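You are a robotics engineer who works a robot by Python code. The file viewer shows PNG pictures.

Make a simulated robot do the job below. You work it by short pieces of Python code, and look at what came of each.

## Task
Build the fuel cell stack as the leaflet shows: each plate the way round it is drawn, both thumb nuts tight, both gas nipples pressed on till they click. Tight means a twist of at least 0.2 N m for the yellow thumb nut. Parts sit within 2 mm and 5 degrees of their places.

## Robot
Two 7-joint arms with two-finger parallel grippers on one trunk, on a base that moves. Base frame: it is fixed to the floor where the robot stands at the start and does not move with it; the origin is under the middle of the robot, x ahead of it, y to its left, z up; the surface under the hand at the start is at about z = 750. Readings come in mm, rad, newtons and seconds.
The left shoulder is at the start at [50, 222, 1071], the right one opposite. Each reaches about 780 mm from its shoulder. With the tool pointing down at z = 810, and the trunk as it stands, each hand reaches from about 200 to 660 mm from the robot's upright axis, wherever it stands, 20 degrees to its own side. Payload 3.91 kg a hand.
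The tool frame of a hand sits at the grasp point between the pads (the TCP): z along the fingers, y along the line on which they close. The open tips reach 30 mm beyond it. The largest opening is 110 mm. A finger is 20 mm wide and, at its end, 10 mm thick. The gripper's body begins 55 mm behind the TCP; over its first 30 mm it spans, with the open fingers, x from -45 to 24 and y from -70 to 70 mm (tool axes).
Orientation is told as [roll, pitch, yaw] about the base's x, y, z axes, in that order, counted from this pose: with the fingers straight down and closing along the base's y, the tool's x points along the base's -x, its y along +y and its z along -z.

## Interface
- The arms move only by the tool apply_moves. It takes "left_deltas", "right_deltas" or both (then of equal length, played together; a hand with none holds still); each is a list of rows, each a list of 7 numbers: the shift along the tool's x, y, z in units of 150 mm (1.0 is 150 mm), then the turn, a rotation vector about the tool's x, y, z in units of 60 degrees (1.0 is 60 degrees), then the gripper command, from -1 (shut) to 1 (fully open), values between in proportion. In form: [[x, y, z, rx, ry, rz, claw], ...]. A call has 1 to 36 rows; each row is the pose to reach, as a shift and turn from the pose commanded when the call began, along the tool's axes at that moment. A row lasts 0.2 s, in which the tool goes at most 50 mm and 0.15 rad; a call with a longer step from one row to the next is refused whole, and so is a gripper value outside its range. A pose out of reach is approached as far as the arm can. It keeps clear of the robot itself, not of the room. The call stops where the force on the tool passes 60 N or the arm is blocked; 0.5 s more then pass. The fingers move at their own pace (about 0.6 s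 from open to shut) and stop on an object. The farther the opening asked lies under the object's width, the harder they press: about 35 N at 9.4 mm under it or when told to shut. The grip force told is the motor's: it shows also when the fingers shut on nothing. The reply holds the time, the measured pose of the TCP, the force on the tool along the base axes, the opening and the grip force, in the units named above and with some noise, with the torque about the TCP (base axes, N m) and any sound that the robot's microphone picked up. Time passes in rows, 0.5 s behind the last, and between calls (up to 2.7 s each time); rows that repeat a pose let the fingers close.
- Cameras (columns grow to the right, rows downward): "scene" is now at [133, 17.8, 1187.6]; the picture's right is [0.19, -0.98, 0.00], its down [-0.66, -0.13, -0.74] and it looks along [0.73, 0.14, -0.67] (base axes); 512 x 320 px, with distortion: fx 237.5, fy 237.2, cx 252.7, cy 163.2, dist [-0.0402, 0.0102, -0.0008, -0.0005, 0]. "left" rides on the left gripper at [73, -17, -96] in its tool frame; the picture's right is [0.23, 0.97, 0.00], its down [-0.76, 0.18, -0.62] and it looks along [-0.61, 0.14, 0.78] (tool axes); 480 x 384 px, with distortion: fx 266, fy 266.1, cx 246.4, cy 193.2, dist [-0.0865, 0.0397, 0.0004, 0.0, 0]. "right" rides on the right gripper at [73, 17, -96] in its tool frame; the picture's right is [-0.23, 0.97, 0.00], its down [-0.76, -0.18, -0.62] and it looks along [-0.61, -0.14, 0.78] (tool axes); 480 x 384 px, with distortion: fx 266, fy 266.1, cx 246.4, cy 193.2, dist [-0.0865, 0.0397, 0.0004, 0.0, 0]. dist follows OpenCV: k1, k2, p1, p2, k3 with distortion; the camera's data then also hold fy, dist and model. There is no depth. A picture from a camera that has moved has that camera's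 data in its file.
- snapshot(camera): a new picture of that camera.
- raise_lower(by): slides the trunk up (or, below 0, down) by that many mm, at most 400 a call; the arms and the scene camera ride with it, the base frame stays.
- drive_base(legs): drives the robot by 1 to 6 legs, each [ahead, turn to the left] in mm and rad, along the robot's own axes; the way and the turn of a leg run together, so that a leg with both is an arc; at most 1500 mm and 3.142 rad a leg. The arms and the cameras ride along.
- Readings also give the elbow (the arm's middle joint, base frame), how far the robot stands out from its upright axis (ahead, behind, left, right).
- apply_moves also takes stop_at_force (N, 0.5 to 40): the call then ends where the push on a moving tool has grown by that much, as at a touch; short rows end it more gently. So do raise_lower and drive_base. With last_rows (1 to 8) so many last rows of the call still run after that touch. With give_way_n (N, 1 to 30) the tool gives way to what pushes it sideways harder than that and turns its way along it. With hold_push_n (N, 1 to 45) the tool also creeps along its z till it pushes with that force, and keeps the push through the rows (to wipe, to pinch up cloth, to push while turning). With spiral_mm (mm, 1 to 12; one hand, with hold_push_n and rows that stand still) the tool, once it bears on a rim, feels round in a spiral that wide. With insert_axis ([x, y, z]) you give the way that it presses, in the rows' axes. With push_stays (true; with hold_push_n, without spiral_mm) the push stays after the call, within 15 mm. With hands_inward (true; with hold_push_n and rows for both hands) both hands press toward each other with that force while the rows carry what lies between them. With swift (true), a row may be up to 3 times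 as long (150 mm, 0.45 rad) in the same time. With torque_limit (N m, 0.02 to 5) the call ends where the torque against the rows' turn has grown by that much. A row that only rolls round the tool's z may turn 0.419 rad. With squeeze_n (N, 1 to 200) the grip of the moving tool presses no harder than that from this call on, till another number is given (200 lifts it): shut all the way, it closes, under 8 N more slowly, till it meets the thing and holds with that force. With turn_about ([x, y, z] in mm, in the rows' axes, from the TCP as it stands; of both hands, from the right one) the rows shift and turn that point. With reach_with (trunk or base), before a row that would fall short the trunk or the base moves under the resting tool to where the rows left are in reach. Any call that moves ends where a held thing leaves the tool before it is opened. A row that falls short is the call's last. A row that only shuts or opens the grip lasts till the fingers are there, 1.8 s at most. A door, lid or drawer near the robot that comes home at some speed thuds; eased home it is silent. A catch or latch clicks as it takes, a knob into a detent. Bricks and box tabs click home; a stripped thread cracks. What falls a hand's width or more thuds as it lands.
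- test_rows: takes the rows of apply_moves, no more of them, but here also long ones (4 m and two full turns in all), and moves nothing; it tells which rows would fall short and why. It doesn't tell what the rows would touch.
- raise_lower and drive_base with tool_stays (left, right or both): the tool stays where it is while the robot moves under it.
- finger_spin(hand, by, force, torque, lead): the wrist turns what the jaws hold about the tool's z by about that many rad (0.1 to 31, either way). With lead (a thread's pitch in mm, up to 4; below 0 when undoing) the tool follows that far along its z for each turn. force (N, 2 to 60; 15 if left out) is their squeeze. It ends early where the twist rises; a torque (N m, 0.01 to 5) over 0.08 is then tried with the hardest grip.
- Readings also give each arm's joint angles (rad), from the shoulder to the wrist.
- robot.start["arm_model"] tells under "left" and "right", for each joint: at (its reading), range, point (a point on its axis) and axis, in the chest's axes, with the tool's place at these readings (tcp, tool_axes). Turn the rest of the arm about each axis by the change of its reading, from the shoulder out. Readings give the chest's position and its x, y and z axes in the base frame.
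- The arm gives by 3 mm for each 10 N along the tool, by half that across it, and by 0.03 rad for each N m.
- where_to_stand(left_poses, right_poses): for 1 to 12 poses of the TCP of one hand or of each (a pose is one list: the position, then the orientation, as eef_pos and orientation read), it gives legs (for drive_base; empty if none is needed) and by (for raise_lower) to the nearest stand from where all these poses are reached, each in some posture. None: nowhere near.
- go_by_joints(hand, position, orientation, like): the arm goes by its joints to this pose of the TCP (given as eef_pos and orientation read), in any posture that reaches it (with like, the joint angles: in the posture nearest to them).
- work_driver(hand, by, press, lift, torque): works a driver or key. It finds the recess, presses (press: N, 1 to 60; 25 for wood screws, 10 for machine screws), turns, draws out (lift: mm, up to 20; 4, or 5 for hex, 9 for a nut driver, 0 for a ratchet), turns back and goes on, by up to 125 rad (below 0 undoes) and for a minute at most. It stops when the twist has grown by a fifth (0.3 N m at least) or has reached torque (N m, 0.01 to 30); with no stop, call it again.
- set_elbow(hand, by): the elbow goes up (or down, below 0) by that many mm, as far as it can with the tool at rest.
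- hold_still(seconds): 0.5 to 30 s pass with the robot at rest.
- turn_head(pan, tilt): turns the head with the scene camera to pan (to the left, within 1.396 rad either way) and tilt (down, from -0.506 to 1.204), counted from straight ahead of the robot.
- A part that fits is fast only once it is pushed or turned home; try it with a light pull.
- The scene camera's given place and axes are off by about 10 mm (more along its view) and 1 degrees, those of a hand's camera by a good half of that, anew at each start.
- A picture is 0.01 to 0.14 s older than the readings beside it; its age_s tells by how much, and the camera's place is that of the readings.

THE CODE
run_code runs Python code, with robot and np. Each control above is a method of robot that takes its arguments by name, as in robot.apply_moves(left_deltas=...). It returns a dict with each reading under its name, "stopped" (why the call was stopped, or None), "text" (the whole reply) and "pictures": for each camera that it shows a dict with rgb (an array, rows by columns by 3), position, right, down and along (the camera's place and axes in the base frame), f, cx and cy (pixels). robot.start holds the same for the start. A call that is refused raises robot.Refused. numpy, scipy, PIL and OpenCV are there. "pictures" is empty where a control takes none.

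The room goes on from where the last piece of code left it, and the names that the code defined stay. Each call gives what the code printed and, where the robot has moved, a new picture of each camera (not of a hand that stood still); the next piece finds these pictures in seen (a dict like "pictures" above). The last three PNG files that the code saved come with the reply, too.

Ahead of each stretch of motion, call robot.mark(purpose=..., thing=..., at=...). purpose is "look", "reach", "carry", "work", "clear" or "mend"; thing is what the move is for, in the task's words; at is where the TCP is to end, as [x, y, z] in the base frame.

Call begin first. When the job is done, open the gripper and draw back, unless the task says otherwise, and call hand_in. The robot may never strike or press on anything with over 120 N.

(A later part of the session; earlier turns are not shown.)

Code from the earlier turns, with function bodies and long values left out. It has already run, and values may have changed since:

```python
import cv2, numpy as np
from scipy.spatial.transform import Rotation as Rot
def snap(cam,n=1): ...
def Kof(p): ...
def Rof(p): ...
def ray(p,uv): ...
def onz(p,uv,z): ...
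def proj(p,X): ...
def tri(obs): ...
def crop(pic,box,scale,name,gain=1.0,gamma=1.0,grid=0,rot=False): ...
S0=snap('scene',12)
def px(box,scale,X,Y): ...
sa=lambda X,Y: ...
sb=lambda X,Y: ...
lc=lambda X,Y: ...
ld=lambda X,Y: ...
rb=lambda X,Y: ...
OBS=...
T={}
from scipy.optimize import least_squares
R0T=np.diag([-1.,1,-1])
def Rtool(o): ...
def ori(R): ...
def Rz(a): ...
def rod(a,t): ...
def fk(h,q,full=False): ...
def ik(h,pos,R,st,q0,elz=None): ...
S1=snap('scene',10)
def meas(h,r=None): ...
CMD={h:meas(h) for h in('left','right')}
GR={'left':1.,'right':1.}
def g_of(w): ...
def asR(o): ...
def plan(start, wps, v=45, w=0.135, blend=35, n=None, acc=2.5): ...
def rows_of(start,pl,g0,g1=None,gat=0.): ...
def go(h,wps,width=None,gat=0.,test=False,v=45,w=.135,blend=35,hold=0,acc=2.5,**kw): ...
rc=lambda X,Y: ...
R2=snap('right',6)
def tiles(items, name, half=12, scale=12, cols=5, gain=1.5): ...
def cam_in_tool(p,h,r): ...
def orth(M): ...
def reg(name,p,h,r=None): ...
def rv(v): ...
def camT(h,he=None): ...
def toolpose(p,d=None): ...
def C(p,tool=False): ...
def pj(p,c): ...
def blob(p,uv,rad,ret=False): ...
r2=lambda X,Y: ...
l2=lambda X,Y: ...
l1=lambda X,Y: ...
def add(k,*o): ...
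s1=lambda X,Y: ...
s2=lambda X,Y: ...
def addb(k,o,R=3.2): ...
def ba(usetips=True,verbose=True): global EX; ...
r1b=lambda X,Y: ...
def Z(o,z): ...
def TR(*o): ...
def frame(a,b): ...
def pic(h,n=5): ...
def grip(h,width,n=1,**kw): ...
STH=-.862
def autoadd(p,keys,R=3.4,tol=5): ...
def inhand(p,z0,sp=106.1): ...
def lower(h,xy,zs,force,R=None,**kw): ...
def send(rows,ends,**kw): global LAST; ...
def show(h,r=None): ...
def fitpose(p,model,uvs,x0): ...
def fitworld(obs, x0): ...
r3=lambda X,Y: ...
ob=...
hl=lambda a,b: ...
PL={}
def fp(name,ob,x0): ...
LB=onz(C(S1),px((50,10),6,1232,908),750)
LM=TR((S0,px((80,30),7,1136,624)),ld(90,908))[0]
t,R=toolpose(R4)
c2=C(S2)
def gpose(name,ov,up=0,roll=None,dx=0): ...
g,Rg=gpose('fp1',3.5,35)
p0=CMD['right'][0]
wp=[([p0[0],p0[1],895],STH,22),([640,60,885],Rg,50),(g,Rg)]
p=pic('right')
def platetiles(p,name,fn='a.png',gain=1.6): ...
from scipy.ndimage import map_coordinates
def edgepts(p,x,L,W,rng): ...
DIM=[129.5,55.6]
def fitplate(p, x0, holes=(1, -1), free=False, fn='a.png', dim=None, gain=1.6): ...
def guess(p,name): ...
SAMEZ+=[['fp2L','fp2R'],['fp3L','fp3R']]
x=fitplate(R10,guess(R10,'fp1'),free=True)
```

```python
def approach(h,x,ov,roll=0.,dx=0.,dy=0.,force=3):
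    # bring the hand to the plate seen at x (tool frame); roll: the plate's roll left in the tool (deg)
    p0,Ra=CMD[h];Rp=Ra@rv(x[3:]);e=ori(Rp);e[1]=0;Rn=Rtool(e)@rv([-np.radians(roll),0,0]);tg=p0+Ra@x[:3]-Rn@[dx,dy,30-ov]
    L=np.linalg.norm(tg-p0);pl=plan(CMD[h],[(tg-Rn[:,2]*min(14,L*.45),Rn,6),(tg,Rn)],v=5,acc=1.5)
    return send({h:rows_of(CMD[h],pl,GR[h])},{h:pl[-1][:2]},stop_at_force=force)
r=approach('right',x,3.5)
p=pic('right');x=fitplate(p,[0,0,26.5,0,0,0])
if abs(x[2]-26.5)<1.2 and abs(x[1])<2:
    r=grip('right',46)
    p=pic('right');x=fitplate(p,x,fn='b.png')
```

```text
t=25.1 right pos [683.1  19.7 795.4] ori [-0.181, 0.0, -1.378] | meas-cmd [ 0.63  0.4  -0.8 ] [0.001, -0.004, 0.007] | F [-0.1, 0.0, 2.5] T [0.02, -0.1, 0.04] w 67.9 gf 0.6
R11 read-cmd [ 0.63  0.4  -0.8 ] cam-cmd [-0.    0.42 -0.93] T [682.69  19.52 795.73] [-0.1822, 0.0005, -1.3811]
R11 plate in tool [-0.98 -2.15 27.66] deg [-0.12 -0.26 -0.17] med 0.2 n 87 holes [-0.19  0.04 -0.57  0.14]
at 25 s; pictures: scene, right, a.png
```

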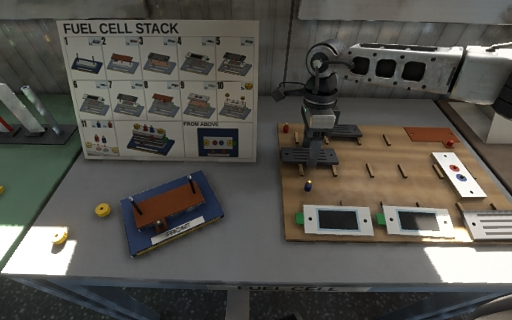

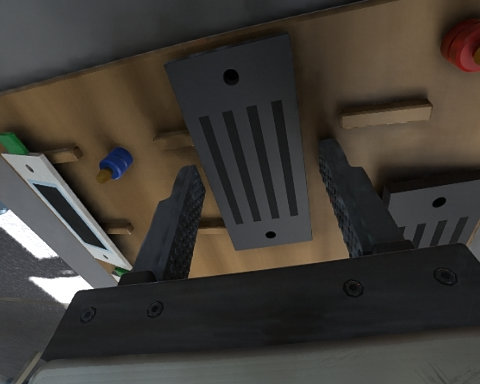

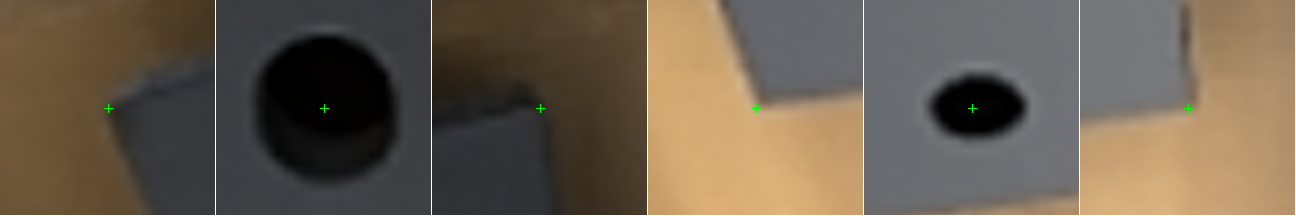

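```python
def close_at(h,d,width,n=3):
    p0,Ra=CMD[h];e=(p0+Ra@d,Ra)
    return send({h:[[*(np.array(d)/150),0,0,0,g_of(width)]]*n},{h:e})
r=close_at('right',[-.5,-1.8,0],46,2)
p=pic('right');x=fitplate(p,[-.5,0,27.5,0,0,0],fn='b.png')
assert 53<r['right_width']<57 and np.abs(np.degrees(x[3:])).max()<3
SC=np.array([474.3,278.4]);STH=-.862
robot.mark(purpose='carry',thing='first flow plate',at=[*SC,812])
p0,Ra=CMD['right']
wp=[(p0+[0,0,30],Ra,15),([630,70,895],-1.25,45),([SC[0]+15,SC[1]-22,897],STH,22),([*SC,873],STH)]
r=go('right',wp)
p=pic('right');x=fitplate(p,x);crop(p,(100,0,400,280),3,'c.png',gain=1.5,grid=20)
```

```text
t=25.6 right pos [681.3  19.4 794.6] ori [-0.187, 0.0, -1.381] | meas-cmd [ 0.47  0.92 -1.93] [-0.0, 0.002, 0.004] | F [0.7, 1.0, 0.5] T [0.0, 0.02, 0.0] w 54.9 gf 33.9
R12 read-cmd [ 0.47  0.92 -1.93] cam-cmd [ 0.24  2.49 -1.8 ] T [681.04  19.3  795.5 ] [-0.1869, 0.0007, -1.3827]
R12 plate in tool [-0.78 -0.14 27.29] deg [-0.86 -0.39 -0.33] med 0.17 n 87 holes [-0.14  0.01 -0.09  0.15] 
t=28.5 right pos [474.1 277.8 873. ] ori [-0.004, 0.001, -0.864] | meas-cmd [-0.2 -0.6  0. ] [-0.002, 0.004, -0.002] | F [0.1, -0.2, -0.8] T [0.04, -0.04, 0.0] w 54.9 gf 33.5
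R13 read-cmd [-0.2 -0.6  0. ] cam-cmd [-0.43  0.75 -0.52] T [474.14 278.34 872.9 ] [-0.0017, 0.0022, -0.8637]
R13 plate in tool [-0.6  -0.03 26.63] deg [-0.87  0.07 -0.31] med 0.21 n 87 holes [-0.27 -0.03  0.04  0.14]
at 28 s; pictures: scene, right, b.png, a.png, c.png
```

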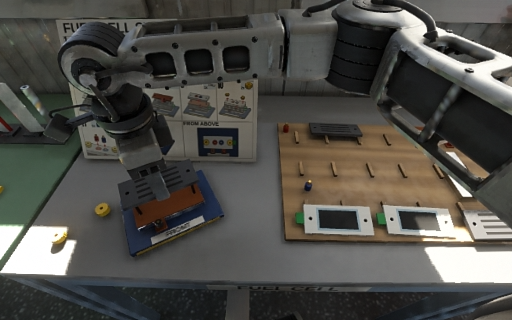

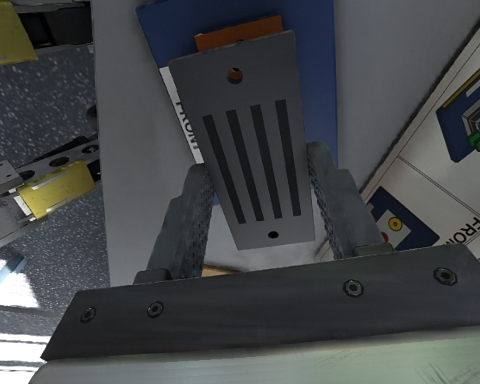

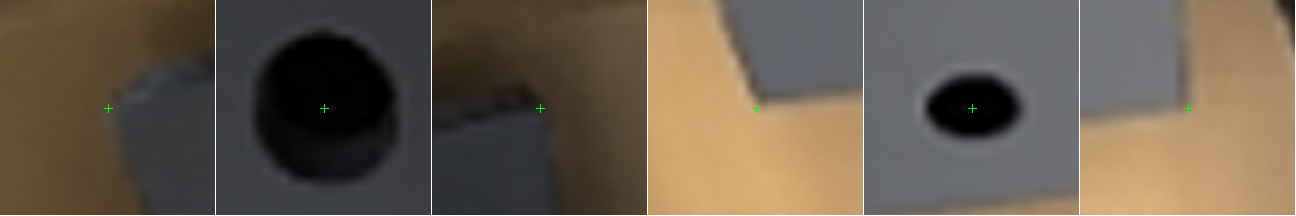

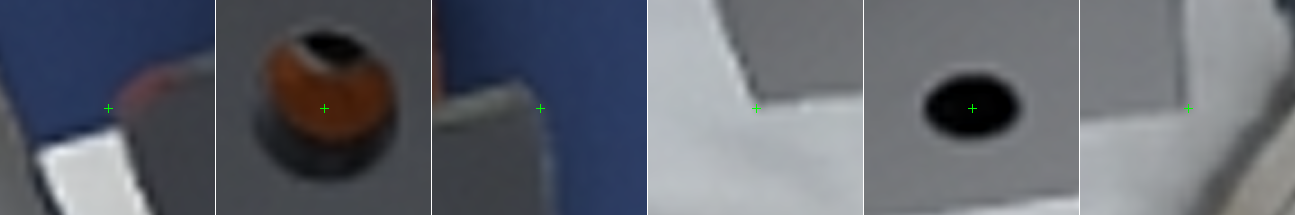

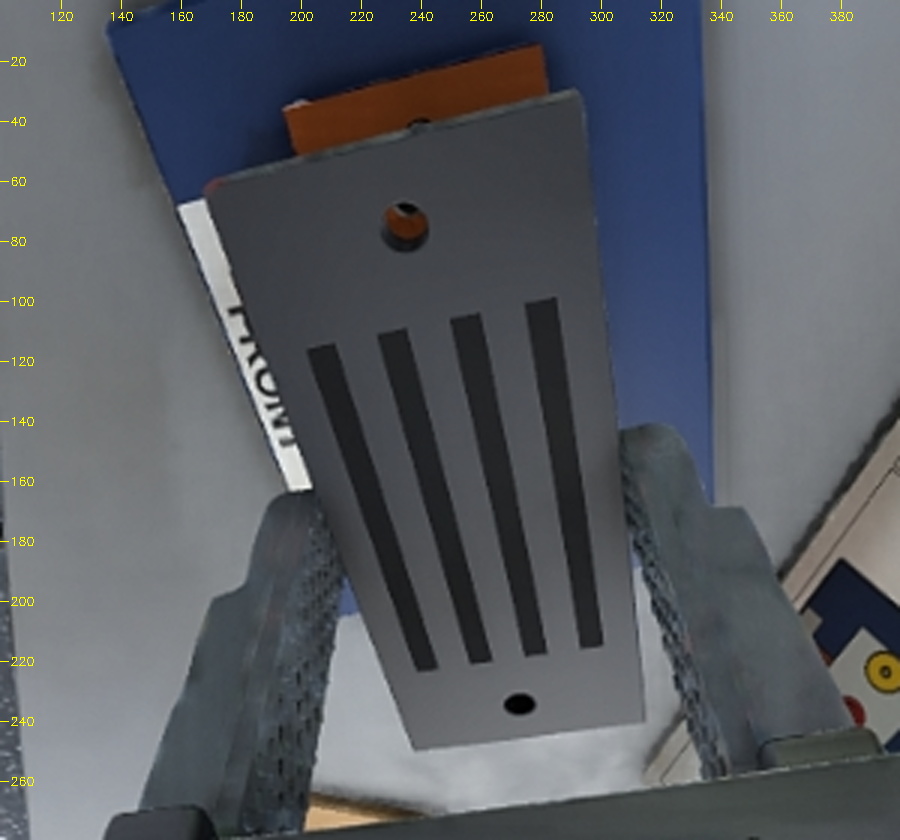

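```python
ZB=762.4
def edge_on(p,c,A,Bb,n,rng):
    im=p['rgbf'];d=(Bb-A)/np.linalg.norm(Bb-A);out=[]
    for m in np.linspace(A,Bb,n):
        u,u2=proj(c,[m,m+d]);tn=(u2-u)/np.linalg.norm(u2-u);nn=np.array([-tn[1],tn[0]])
        if not(4<u[0]<475 and 4<u[1]<380):continue
        s=np.arange(-rng-1,rng+1.01,.25);q=u+s[:,None]*nn;prof=np.stack([map_coordinates(im[...,ch],[q[:,1],q[:,0]],order=1) for ch in range(3)],1)
        gr=np.linalg.norm(prof[4:]-prof[:-4],axis=1);ss=s[2:-2];i=gr.argmax()
        if gr[i]<8 or i<2 or i>len(gr)-3:continue
        w=gr[i-2:i+3]**2;out.append(u+nn*(ss[i-2:i+3]@w/w.sum()))
    return np.array(out).reshape(-1,2)
# stack frame from the two rod tips in R6
c6=C(R6);tp=[px((100,0),3,403,236),px((100,0),3,521,733.5)]
W=onz(c6,tp,833);zt=c6['position'][2]+(833-c6['position'][2])*106/np.linalg.norm(W[0]-W[1]);W=onz(c6,tp,zt);print(W)
S6=np.r_[W.mean(0)[:2],np.arctan2(*(W[1]-W[0])[[1,0]])];print(S6)
def toS(S,X):return (np.atleast_2d(X)-[S[0],S[1],0])@Rz(S[2])
def frS(S,X):return np.array(X,float)@Rz(S[2]).T+[S[0],S[1],0]
for k in['lab1','lab2','lab3','lab4','baseBL','baseBR','endFL','endBR']:print(k,toS(S6,T[k]))
SEG={'back':[1,63.,(-65,5),24],'labf':[1,-63.,(-48,-25),12],'labl':[0,-50.,(-61.5,-58.5),4]}
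def segpts(p,S,k,rng):
    ax,val,(a,b),n=SEG[k];c=C(p);mk=lambda t:frS(S,[val,t,ZB] if ax==0 else [t,val,ZB])
    return edge_on(p,c,mk(a),mk(b),n,rng)
for k in SEG:
    for rng in(5,2):
        X=toS(S6,onz(c6,segpts(R6,S6,k,rng),ZB));SEG[k][1]=float(np.median(X[:,SEG[k][0]]))
    print(k,SEG[k][1],X[:,SEG[k][0]])
def locate(p,keys=('back','labf','labl'),S=None,yaw=False):
    S=np.array(S6 if S is None else S,float);c=C(p);dz=0.;th0=S[2]
    for rng in(5,2):
        U={k:segpts(p,S,k,rng) for k in keys}
        f=lambda y:np.r_[np.concatenate([toS(y,onz(c,U[k],ZB+y[3]))[:,SEG[k][0]]-SEG[k][1] for k in keys if len(U[k])])/.2,y[3]/.3,(y[2]-th0)/(.02 if yaw else .0005)]
        s=least_squares(f,np.r_[S,dz],loss='cauchy',f_scale=1.5,x_scale=[1,1,.01,1]);S=s.x[:3];dz=s.x[3]
    print(p['name'],'stack',S[:2],round(S[2],4),'dz',round(dz,2),{k:len(U[k]) for k in U},'med',round(np.median(np.abs(s.fun))*.2,2))
    return S,dz
for q in(R4,R5,R6,R7,R13):locate(q,yaw=True);locate(q)
```

```text
[[439.46 319.24 832.98]
 [508.65 238.93 832.98]]
[474.05 279.08  -0.86]
lab1 [[-50.22 -49.19 762.57]]
lab2 [[ 50.4  -49.27 762.35]]
lab3 [[ 50.05 -63.57 762.38]]
lab4 [[-50.01 -63.36 762.41]]
baseBL [[-89.53  62.76 762.31]]
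baseBR [[ 88.27  62.86 762.38]]
endFL [[-64.43 -27.08 772.97]]
endBR [[ 64.65  26.87 773.21]]
back 64.16736019105356 [64.17 64.17 64.16 64.16 64.15 64.17 64.17 64.19 64.55 64.07 64.03 64.45 64.02 63.88 64.02 64.48 64.5  64.5  64.48 64.46 64.47 64.48 64.47]
labf -63.407067593761084 [-63.42 -63.39 -63.54 -63.64 -63.25 -63.38 -63.42 -63.51 -63.39 -63.55 -63.21 -63.25]
labl -49.86253030882618 [-49.78 -50.05 -49.92 -49.8 ]
R4 stack [474.26 278.86] -0.8635 dz -0.14 {'back': 23, 'labf': 12, 'labl': 4} med 0.09
R4 stack [474.2 279.1] -0.8598 dz -0.2 {'back': 23, 'labf': 12, 'labl': 4} med 0.13
R5 stack [473.99 279.97] -0.8605 dz -0.04 {'back': 22, 'labf': 12, 'labl': 4} med 0.1
R5 stack [473.98 280.02] -0.8596 dz -0.04 {'back': 22, 'labf': 12, 'labl': 4} med 0.1
R6 stack [473.98 279.5 ] -0.8543 dz 0.08 {'back': 23, 'labf': 12, 'labl': 4} med 0.1
R6 stack [474.04 279.16] -0.8593 dz 0.12 {'back': 23, 'labf': 12, 'labl': 4} med 0.12
R7 stack [473.94 279.47] -0.8592 dz 0.25 {'back': 23, 'labf': 10, 'labl': 4} med 0.06
R7 stack [473.96 279.43] -0.8596 dz 0.25 {'back': 23, 'labf': 10, 'labl': 4} med 0.07
R13 stack [474.09 279.32] -0.8544 dz 0.43 {'back': 22, 'labf': 12, 'labl': 4} med 0.12
R13 stack [474.17 278.98] -0.8594 dz 0.49 {'back': 23, 'labf': 12, 'labl': 4} med 0.13
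at 28 s; pictures: none, as the robot has not moved
```

```python
STH=-.860
def aim(p,x,S,level=0.):
    # commanded xy and orientation that put the held plate (x in tool) on the rods
    h=p['h'];t,R=toolpose(p);pc,Rc=CMD[h]
    Rp=R@rv(x[3:]);yp=ori(Rp)[2];dy=(STH-yp+np.pi/2)%np.pi-np.pi/2
    Rwant=Rtool([0,0,yp+dy])@rv([x[3]*level,x[4]*level,x[5]]).T
    Rn=Rwant@R.T@Rc
    ctr=x[:3]+[0,0,2]
    d=np.array(S[:2])-(t+Rwant@ctr)[:2]
    print('shift',d,'turn',Rot.from_matrix(Rwant@R.T).as_rotvec().round(4).tolist())
    return pc[:2]+d,Rn
S,dz=locate(R13)
xy,Rn=aim(R13,np.r_[-.68,-.05,27,0,0,np.radians(-.25)],S)
r=lower('right',xy,[871,868.5,866,863.5,861,858,854,849.5,845,840,835,830,825,820,816,813.5,811.5,810,809],6,R=Rn,give_way_n=2)
p=pic('right');S,dz=locate(p);x=fitplate(p,[-.6,0,27,0,0,0],holes=());crop(p,(100,0,400,280),3,'c.png',gain=1.5,grid=20)
```

```text
R13 stack [474.17 278.98] -0.8594 dz 0.49 {'back': 23, 'labf': 12, 'labl': 4} med 0.13
shift [-0.38  1.19] turn [-0.0006, -0.0027, -0.0006]
t=32.9 right pos [473.6 278.9 812.6] ori [-0.006, 0.005, -0.863] | meas-cmd [0. 0. 0.] [0.0, 0.01, -0.0] | F [-0.2, 0.0, -0.3] T [-0.03, 0.02, 0.01] w 54.9 gf 33.6
    ["stopped in row 19 (right hand): the force on the tool changed by as much as was asked; the commanded pose now lies on the row's line, as far along as the tool got"]
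R14 read-cmd [0. 0. 0.] cam-cmd [ 1.43  2.17 -1.05] T [473.89 279.33 812.39] [-0.0035, 0.0033, -0.8641]
R14 stack [473.77 279.17] -0.8597 dz -0.18 {'back': 24, 'labf': 12, 'labl': 4} med 0.07
R14 plate in tool [ 0.63  0.05 26.14] deg [-1.11 -0.5  -0.35] med 0.16 n 85 holes []
at 33 s; pictures: scene, right, a.png, c.png
```

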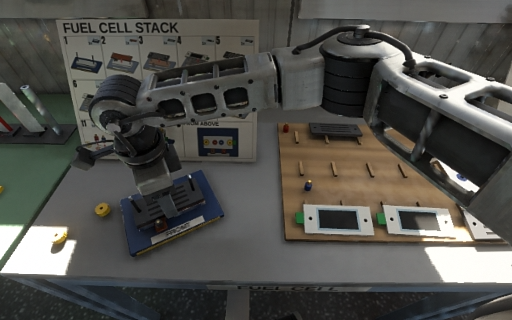

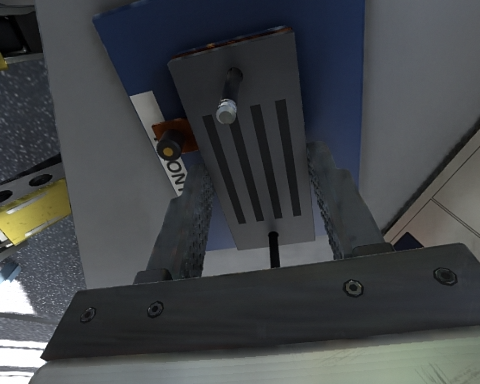

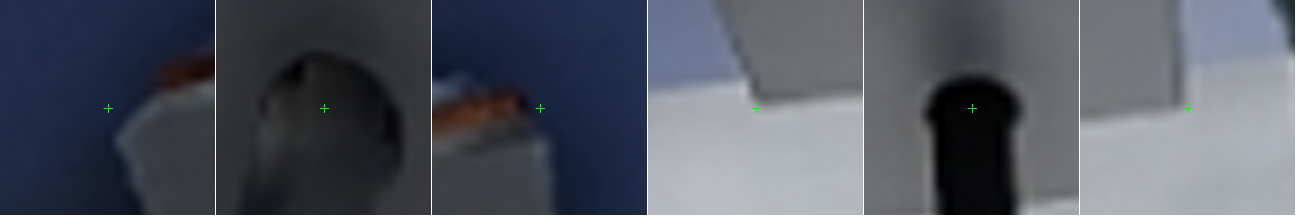

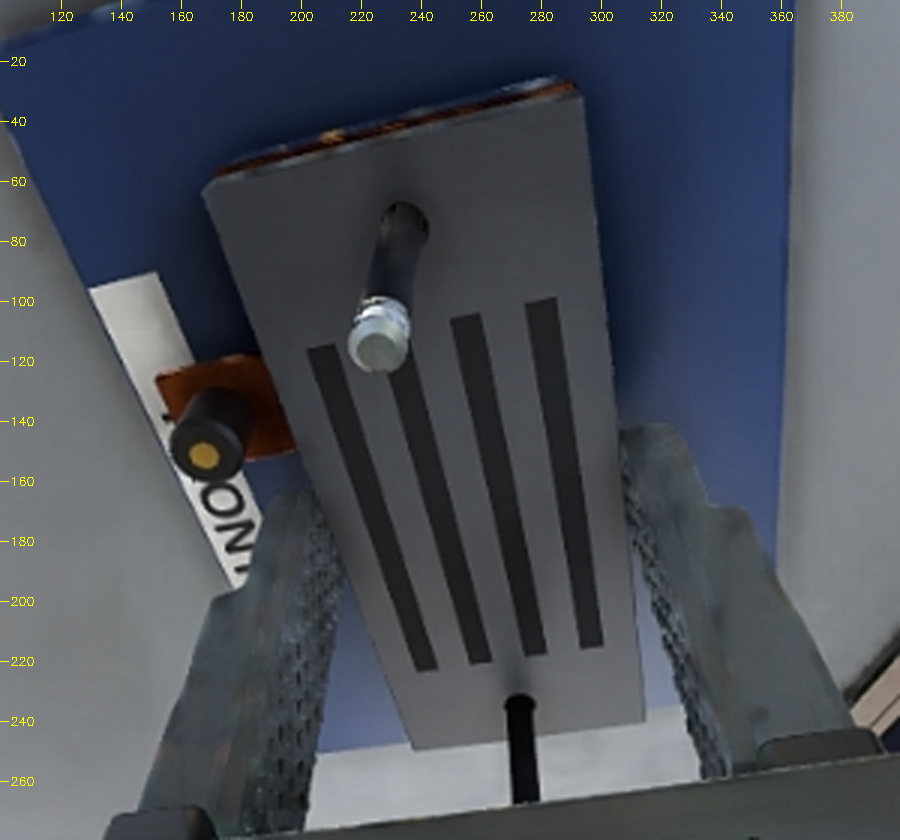

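```python
robot.mark(purpose='clear',thing='first flow plate',at=[474,279,890])
r=grip('right',68)
CMD['right']=meas('right')
g,Rg=gpose('mea1',2.8,35,roll=9);g0,_=gpose('mea1',2.8,0,roll=9)
p0=CMD['right'][0]
wp=[([p0[0],p0[1],895],STH,22),([505,20,880],Rg,50),(g,Rg)]
go('right',wp+[(g0,Rg)],test=True)
print(ik('right',g0,Rg,(154,16.6,.503,1071),np.array([1.5,1.2,-1.6,2.4,-1.6,1.5,0]),elz=70))
print(ik('right',g,Rg,(154,16.6,.503,1071),np.array([1.5,1.2,-1.6,2.4,-1.6,1.5,0]),elz=70))
```

```text
t=33.5 right pos [473.6 278.9 812.6] ori [-0.006, 0.005, -0.863] | meas-cmd [0. 0. 0.] [0.0, 0.01, -0.0] | F [0.0, 0.1, 0.7] T [0.0, -0.01, -0.01] w 68.2 gf 0.0
13 right hand would fall short: row 11 (row 11: joint 4 at its end (1 is at the shoulder); short by 30.0 mm and 0.0 rad; another posture of the arm reaches the last pose; with reach_with the robot looks for a place from which the rows are in reach)
(array([ 1.46,  1.19, -1.9 ,  2.49, -2.11,  1.37,  0.14]), np.float64(0.00037369531904140056), array([ 545.94, -328.52, 1050.13]))
(array([ 1.73,  1.17, -2.03,  2.51, -1.93,  1.36,  0.14]), np.float64(9.866997741618354), array([ 549.76, -323.97, 1083.13]))
at 34 s; pictures: scene, right
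```

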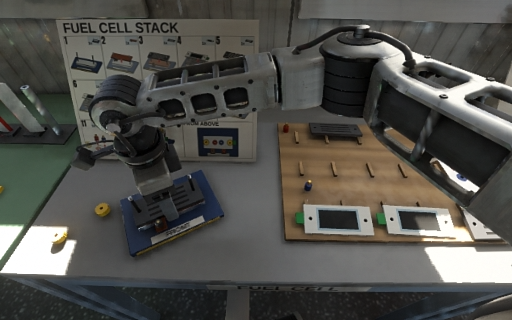

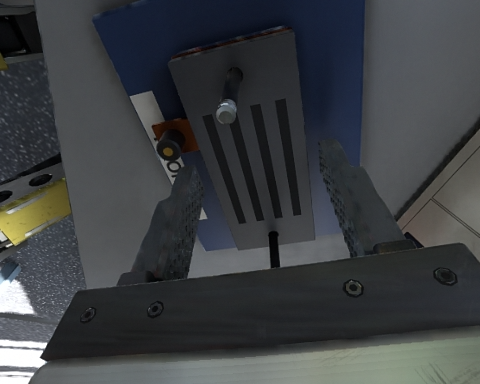

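```python
for nm in('mea1','mea2'):
    g0,Rg=gpose(nm,2.8,0,roll=9);g,Rh=gpose(nm,2.8,30,roll=3)
    wp=[([p0[0],p0[1],895],STH,22),([g[0]+15,g[1]+70,875],ori(Rh)[2],50),(g,Rh,1)]
    go('right',wp,test=True);go('right',wp+[(g0,Rg)],test=True)
    for a,b in((g,Rh),(g0,Rg)):print(ik('right',a,b,(154,16.6,.503,1071),np.array([1.5,1.2,-1.6,2.4,-1.6,1.5,0]),elz=70))
```

```text
12 every row is in reach
13 every row is in reach
(array([ 1.73,  1.19, -2.01,  2.46, -1.82,  1.34,  0.05]), np.float64(0.000354476968917365), array([ 546.57, -328.52, 1082.34]))
(array([ 1.46,  1.19, -1.9 ,  2.49, -2.11,  1.37,  0.14]), np.float64(0.00037369531904140056), array([ 545.94, -328.52, 1050.13]))
16 every row is in reach
17 every row is in reach
(array([ 1.37,  1.87, -1.67,  2.42, -1.79,  1.31, -0.65]), np.float64(0.0006379002368303117), array([ 384.54, -441.23, 1082.74]))
(array([ 1.69,  1.93, -2.09,  2.45, -2.05,  1.25, -0.62]), np.float64(0.001096240800388518), array([ 365.26, -445.42, 1050.68]))
at 34 s; pictures: scene
```

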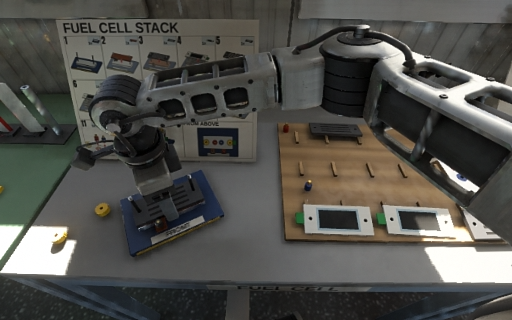

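```python
g0,Rg=gpose('mea1',2.8,0,roll=9);g,Rh=gpose('mea1',2.8,28,roll=4)
robot.mark(purpose='reach',thing='first membrane plate',at=list(g0))
wp=[([p0[0],p0[1],895],STH,22),([g[0]+10,g[1]+60,875],ori(Rh)[2],50),(g,Rh)]
r=go('right',wp,width=65,gat=.4);print(r['right_joint angles'],r['chest position'])
p=pic('right');x=fitplate(p,guess(p,'mea1'),free=True,gain=1.);crop(p,(60,0,440,280),3,'b.png',gain=1.1,grid=20)
t,R=toolpose(p);print(t+R@x[:3],np.degrees(ori(R@rv(x[3:]))))
```

```text
t=36.5 right pos [514.3 -49.4 820.3] ori [0.07, -0.002, -1.393] | meas-cmd [ 0.01  0.3  -0.48] [-0.002, -0.001, -0.002] | F [0.2, 0.6, 0.6] T [-0.01, -0.02, 0.01] w 65.0 gf 0.1
[1.401, 1.215, -1.682, 2.473, -1.89, 1.456, 0.038] [153.4, 16.7, 1071.7]
R15 read-cmd [ 0.01  0.3  -0.48] cam-cmd [ 0.49  1.46 -0.42] T [514.39 -49.3  820.53] [0.07, -0.002, -1.3926]
R15 plate in tool [-0.54 -0.96 54.06] deg [-9.05  0.43 -0.05] med 0.06 n 88 holes [-0.03  0.   -0.01 -0.01] [129.91  56.08]
[517.28 -49.44 766.53] [ 13.06   0.31 -79.67]
at 36 s; pictures: scene, right, a.png, b.png
```

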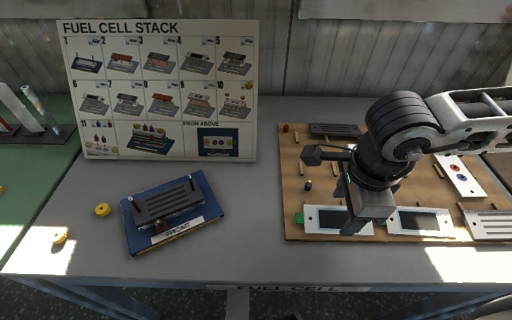

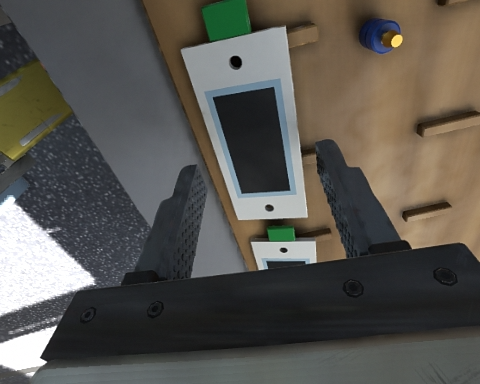

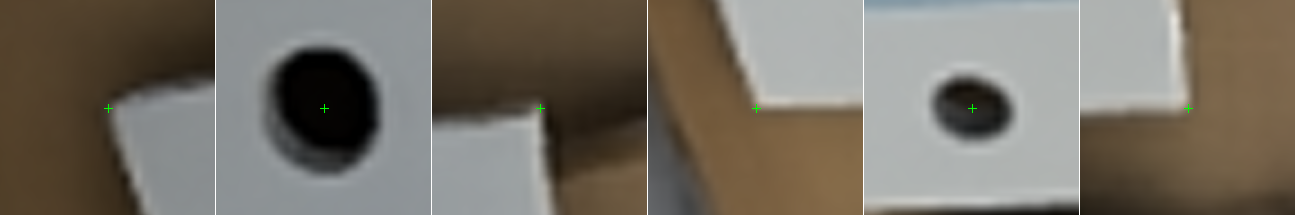

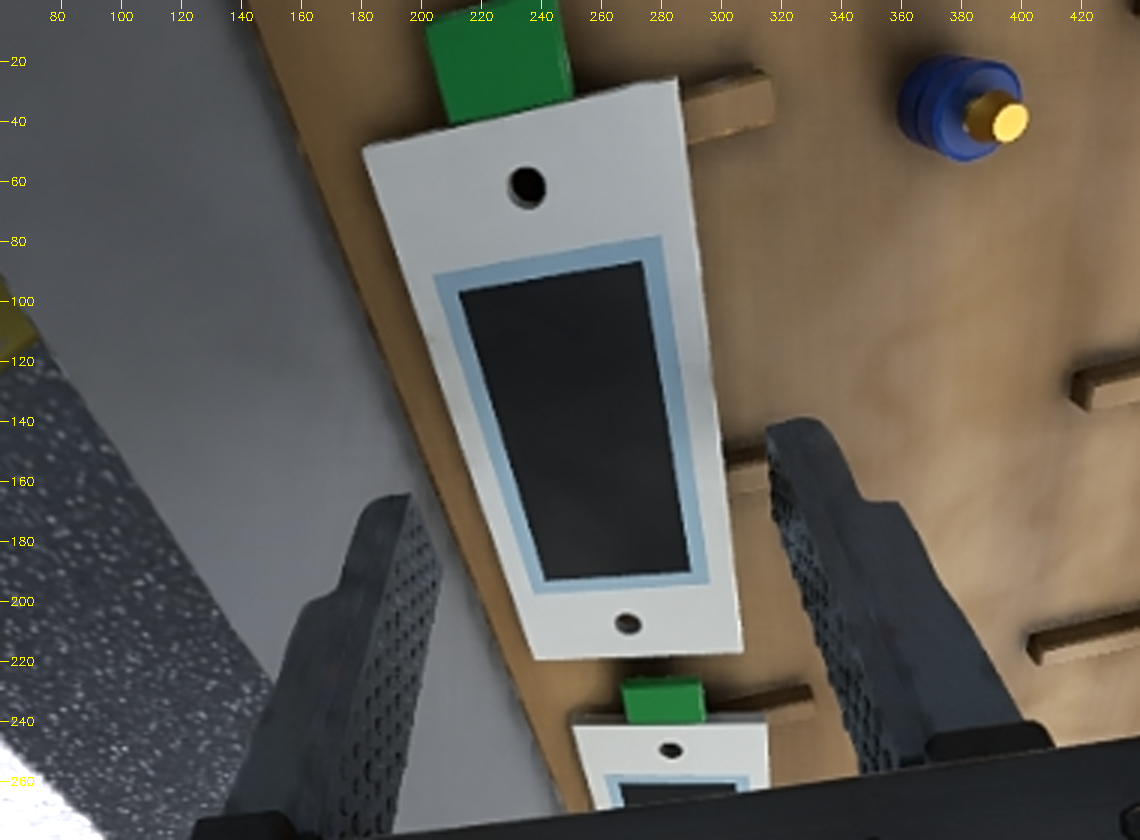

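```python
DIM=[129.9,55.9]
r=approach('right',x,3.8,roll=-4,force=2.5);print(r['right_joint angles'])
p=pic('right');x=fitplate(p,[0,0,27,-.07,0,0],gain=1.);crop(p,(100,0,400,280),3,'c.png',gain=1.2,grid=20)
```

```text
t=38.8 right pos [514.  -49.9 794.2] ori [0.155, 0.002, -1.392] | meas-cmd [1.11 0.61 0.18] [0.001, 0.003, -0.003] | F [0.4, -0.4, -0.2] T [-0.01, 0.02, -0.02] w 65.0 gf 0.0
    ["stopped in row 8 (right hand): the force on the tool changed by as much as was asked; the commanded pose now lies on the row's line, as far along as the tool got"]
[1.363, 1.203, -1.791, 2.494, -2.107, 1.401, 0.117]
R16 read-cmd [1.11 0.61 0.18] cam-cmd [ 1.    1.78 -0.44] T [513.48 -49.94 793.99] [0.1555, 0.0011, -1.3914]
R16 plate in tool [ 0.6  -0.84 27.52] deg [-3.86  0.18 -0.1 ] med 0.1 n 88 holes [-0.13  0.58 -0.03 -0.05]
at 39 s; pictures: scene, right, a.png, c.png
```

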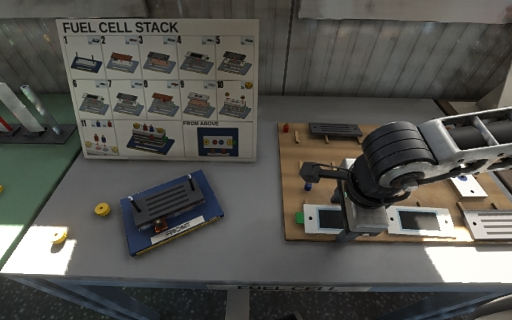

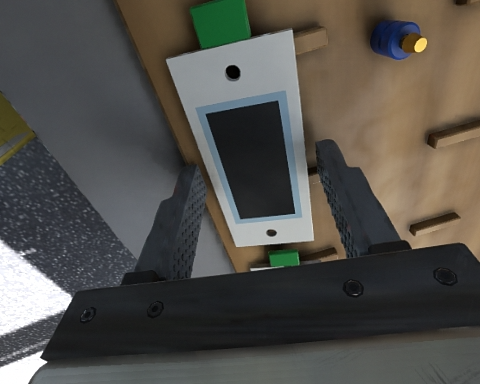

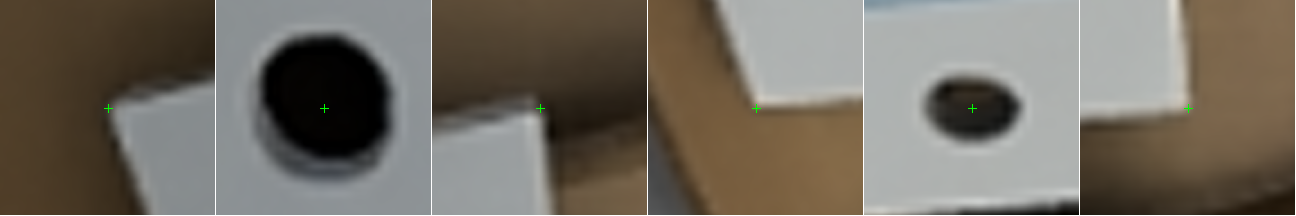

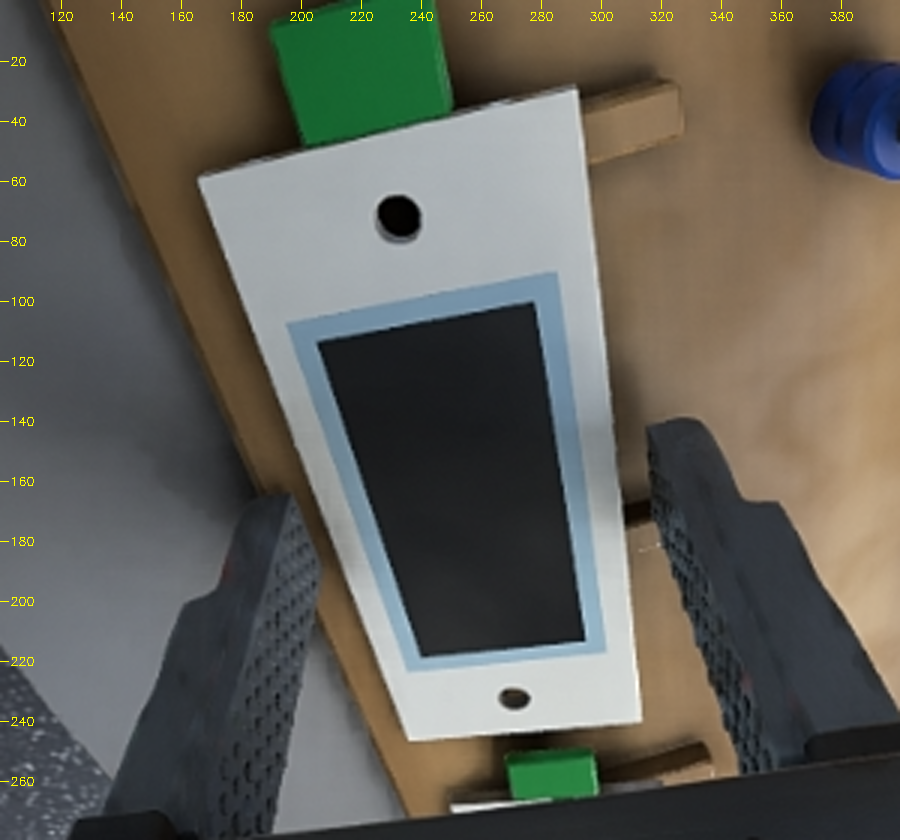

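```python
r=close_at('right',[0,-.5,.8],47,2)
p=pic('right');x=fitplate(p,x,gain=1.)
```

```text
t=39.6 right pos [513.6 -49.9 794.3] ori [0.163, 0.002, -1.393] | meas-cmd [1.07 0.68 1.15] [0.003, -0.005, -0.004] | F [-0.5, 0.2, 0.3] T [0.01, 0.03, -0.02] w 54.9 gf 28.2
R17 read-cmd [1.07 0.68 1.15] cam-cmd [ 1.02  0.81 -0.89] T [513.1  -50.18 793.37] [0.162, 0.0016, -1.3924]
R17 plate in tool [ 0.58 -0.02 27.26] deg [-4.31  0.11 -0.13] med 0.08 n 88 holes [-0.12  0.66 -0.03 -0.01]
at 40 s; pictures: scene, right, a.png
```

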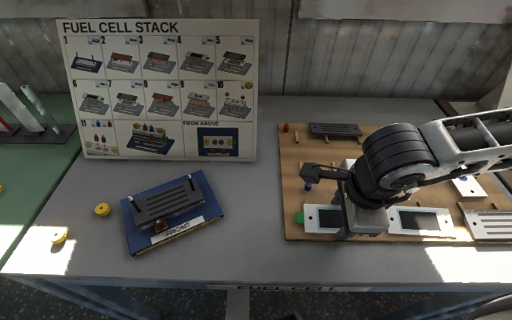

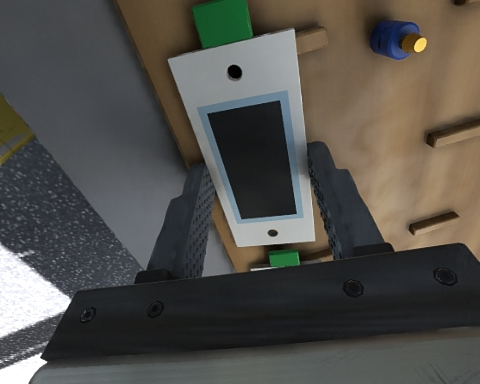

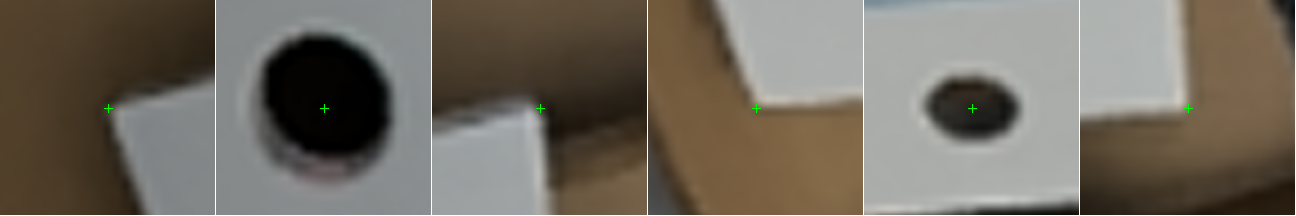

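```python
SC=np.array([474.05,279.2])
def hoverpose(x,flip,z):
    Rw=Rtool([0,0,STH-(np.pi if flip else 0)])@rv([x[3],0,x[5]]).T
    return np.array([*(SC-(Rw@x[:3])[:2]),z]),Rw
hp,Rw=hoverpose(x,True,871)
robot.mark(purpose='carry',thing='first membrane plate',at=[hp[0],hp[1],817])
p0,Ra=CMD['right']
wp=[(p0+[3,2,30],[.05,0,-1.39],14),([525,20,880],-1.9,40),([hp[0]+5,hp[1]-22,895],Rw,20),(hp,Rw)]
go('right',wp,test=True)
r=go('right',wp);print(r['right_joint angles'])
p=pic('right');x=fitplate(p,x,gain=1.);crop(p,(100,0,400,280),4,'c.png',gain=1.3,grid=20)
```

```text
24 every row is in reach
t=44.8 right pos [471.6 280.1 870.7] ori [-0.082, -0.001, 2.28] | meas-cmd [-0.5  1.8 -0.3] [0.005, -0.005, 0.001] | F [0.1, 0.3, -0.3] T [0.01, -0.01, 0.0] w 54.9 gf 28.1
[1.548, 0.031, -1.583, 1.522, -1.669, 1.536, 2.857]
R18 read-cmd [-0.5  1.8 -0.3] cam-cmd [-0.02  2.52 -1.41] T [471.92 279.43 870.61] [-0.0801, -0.0005, 2.2793]
R18 plate in tool [ 1.13 -0.1  27.07] deg [-4.77  0.01 -0.14] med 0.17 n 86 holes [ 0.02  0.04  0.02 -0.1 ]
at 45 s; pictures: scene, right, a.png, c.png
```

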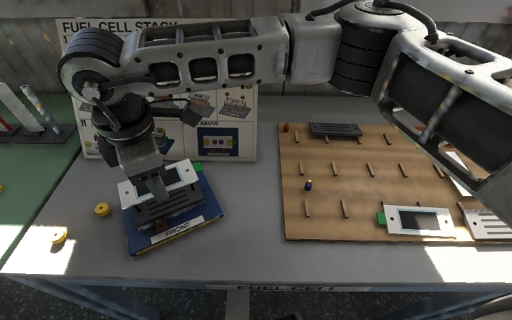

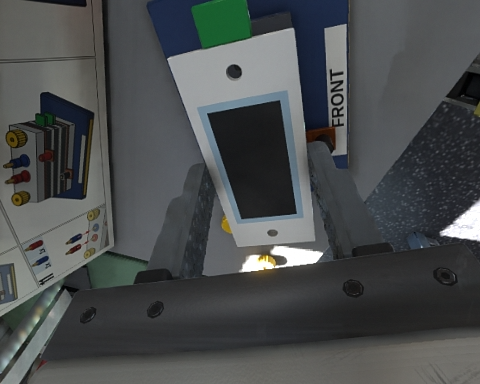

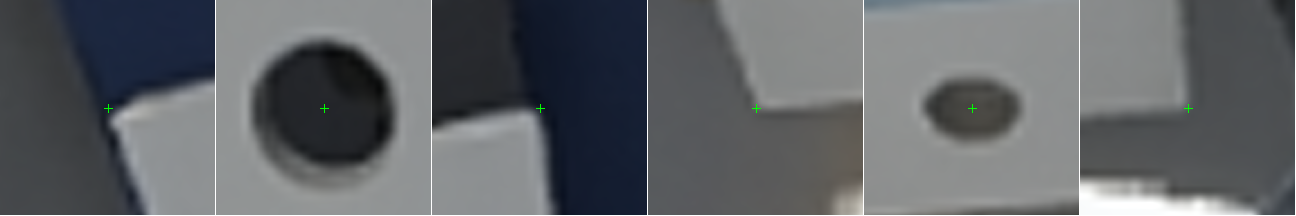

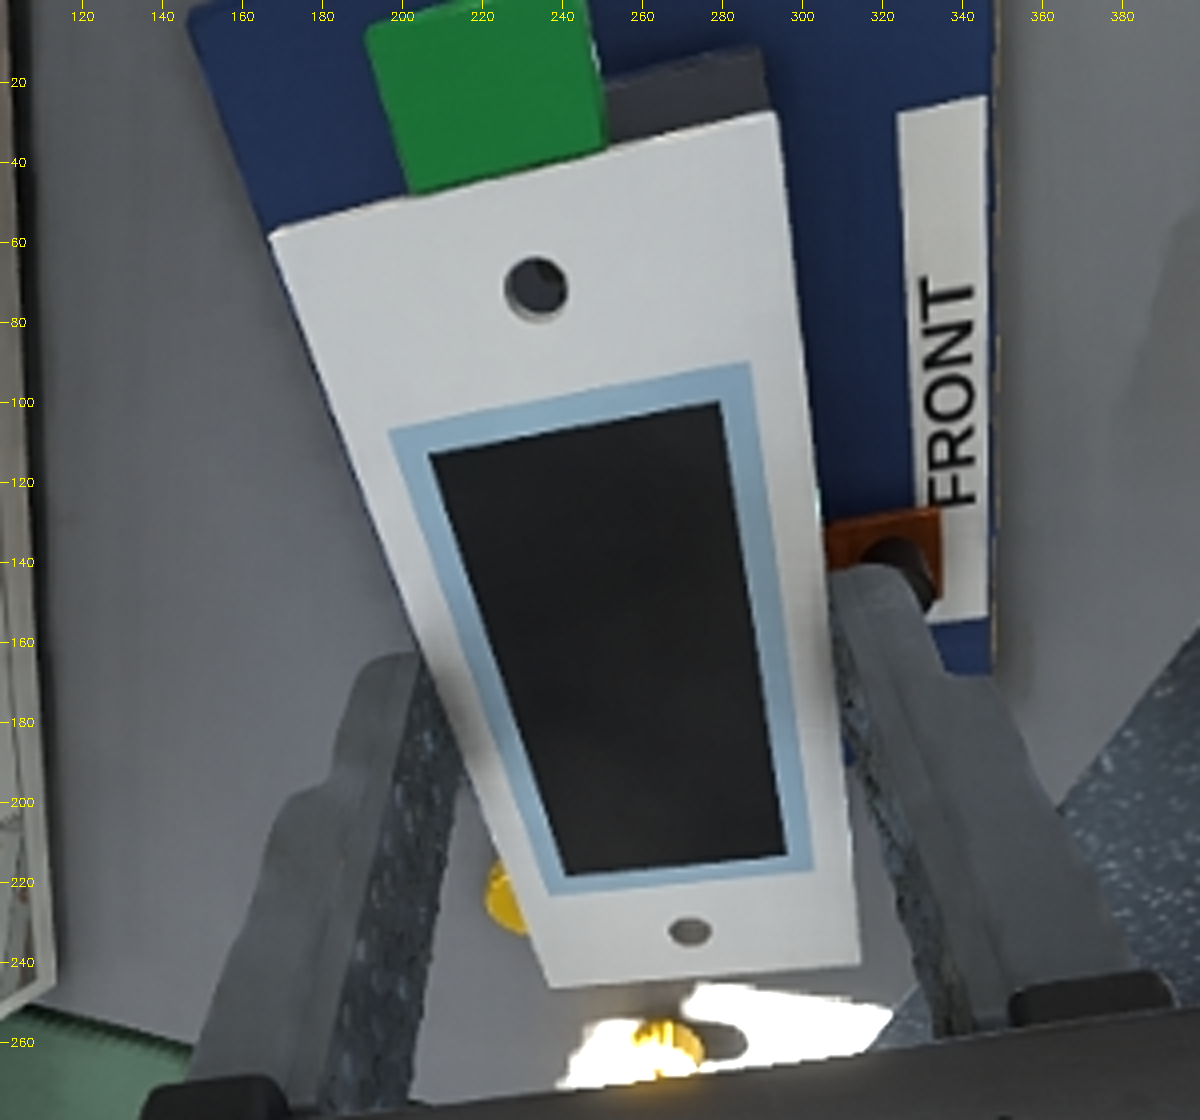

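```python
SEG.update({'back2':[1,64.17,(48,80),14],'labf2':[1,-63.4,(-45,45),30],'labr':[0,50.1,(-61,-52),8],'labl2':[0,-49.9,(-61,-55),4]})
FL=('back2','labf2','labr','labl2')
locate(R18,FL,yaw=True);S,dz=locate(R18,FL)
xy,Rn=aim(R18,x,S,level=1)
t,R=toolpose(R18);c=C(R18)
tip=frS(S,[53,0,833+dz]);hole=t+R@(x[:3]+rv(x[3:])@[53,0,0]);print(tip,hole)
ring=[proj(c,tip+[2*np.cos(a),2*np.sin(a),0]) for a in np.linspace(0,6.28,8)]
tiles([(R18,proj(c,tip),'tip'),(R18,proj(c,frS(S,[65,-28,785+dz])),'fp corner')],'a.png',cols=2,scale=20,gain=2)
print(np.ptp(ring,axis=0))
crop(R18,(0,40,130,320),4,'b.png',gain=1.8)
```

```text
R18 stack [473.31 279.55] -0.8618 dz -0.08 {'back2': 14, 'labf2': 30, 'labr': 8, 'labl2': 4} med 0.03
R18 stack [473.2  279.64] -0.8598 dz -0.16 {'back2': 14, 'labf2': 30, 'labr': 8, 'labl2': 4} med 0.04
shift [-1.36 -0.58] turn [0.0019, -0.0025, -0.0001]
[507.79 239.48 832.84] [508.96 239.9  843.63]
[7.97 8.55]
at 45 s; pictures: a.png, b.png
```

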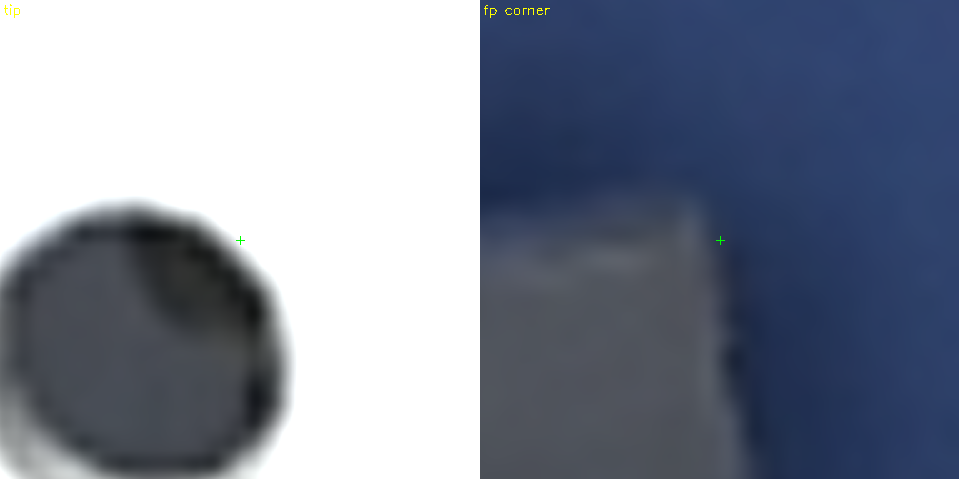

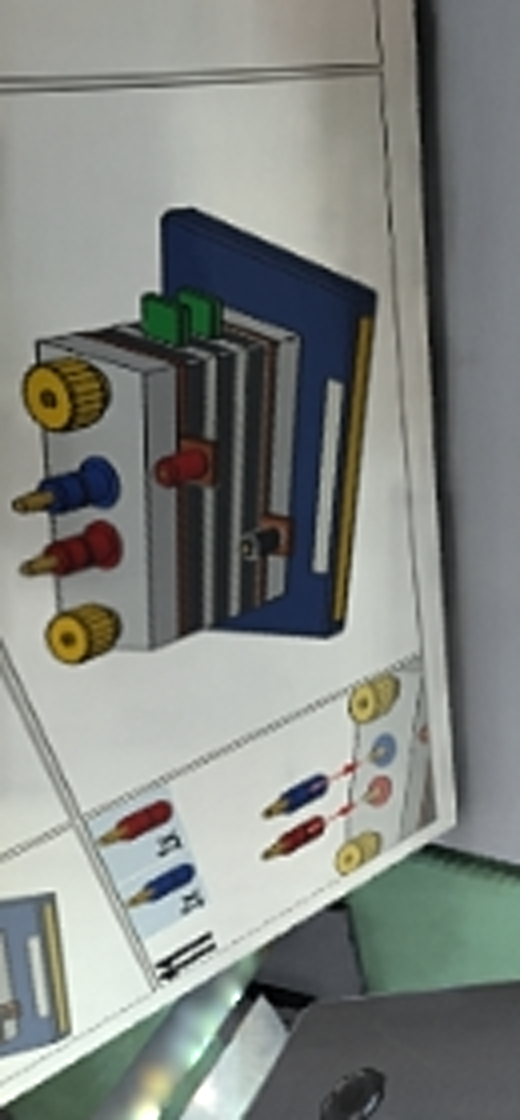

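```python
def zlist(z0,zin,zend):
    zs=list(np.linspace(z0,zin,max(2,int(round((z0-zin)/2.6))+1))[1:]);a=zend+6
    if zin-a>2:zs+=list(np.linspace(zin,a,int(np.ceil((zin-a)/4.8))+1)[1:])
    return zs+list(np.linspace(zs[-1],zend,int(np.ceil((zs[-1]-zend)/1.7))+1)[1:])
r=lower('right',xy,zlist(871,855,814),6,R=Rn,give_way_n=2)
p=pic('right');x=fitplate(p,x,holes=(),gain=1.);crop(p,(100,0,400,280),3,'c.png',gain=1.3,grid=20)
```

```text
t=48.9 right pos [470.7 278.7 818.3] ori [-0.082, -0.001, 2.282] | meas-cmd [0. 0. 0.] [0.003, -0.002, 0.003] | F [-0.4, 0.1, 0.2] T [0.01, -0.03, -0.01] w 54.9 gf 28.0
    ["stopped in row 18 (right hand): the force on the tool changed by as much as was asked; the commanded pose now lies on the row's line, as far along as the tool got"]
R19 read-cmd [0. 0. 0.] cam-cmd [0.8  0.83 1.11] T [470.86 278.87 818.52] [-0.0803, -0.0007, 2.281]
R19 plate in tool [ 1.07 -0.1  27.01] deg [-4.77  0.09 -0.17] med 0.15 n 87 holes []
at 49 s; pictures: scene, right, a.png, c.png
```

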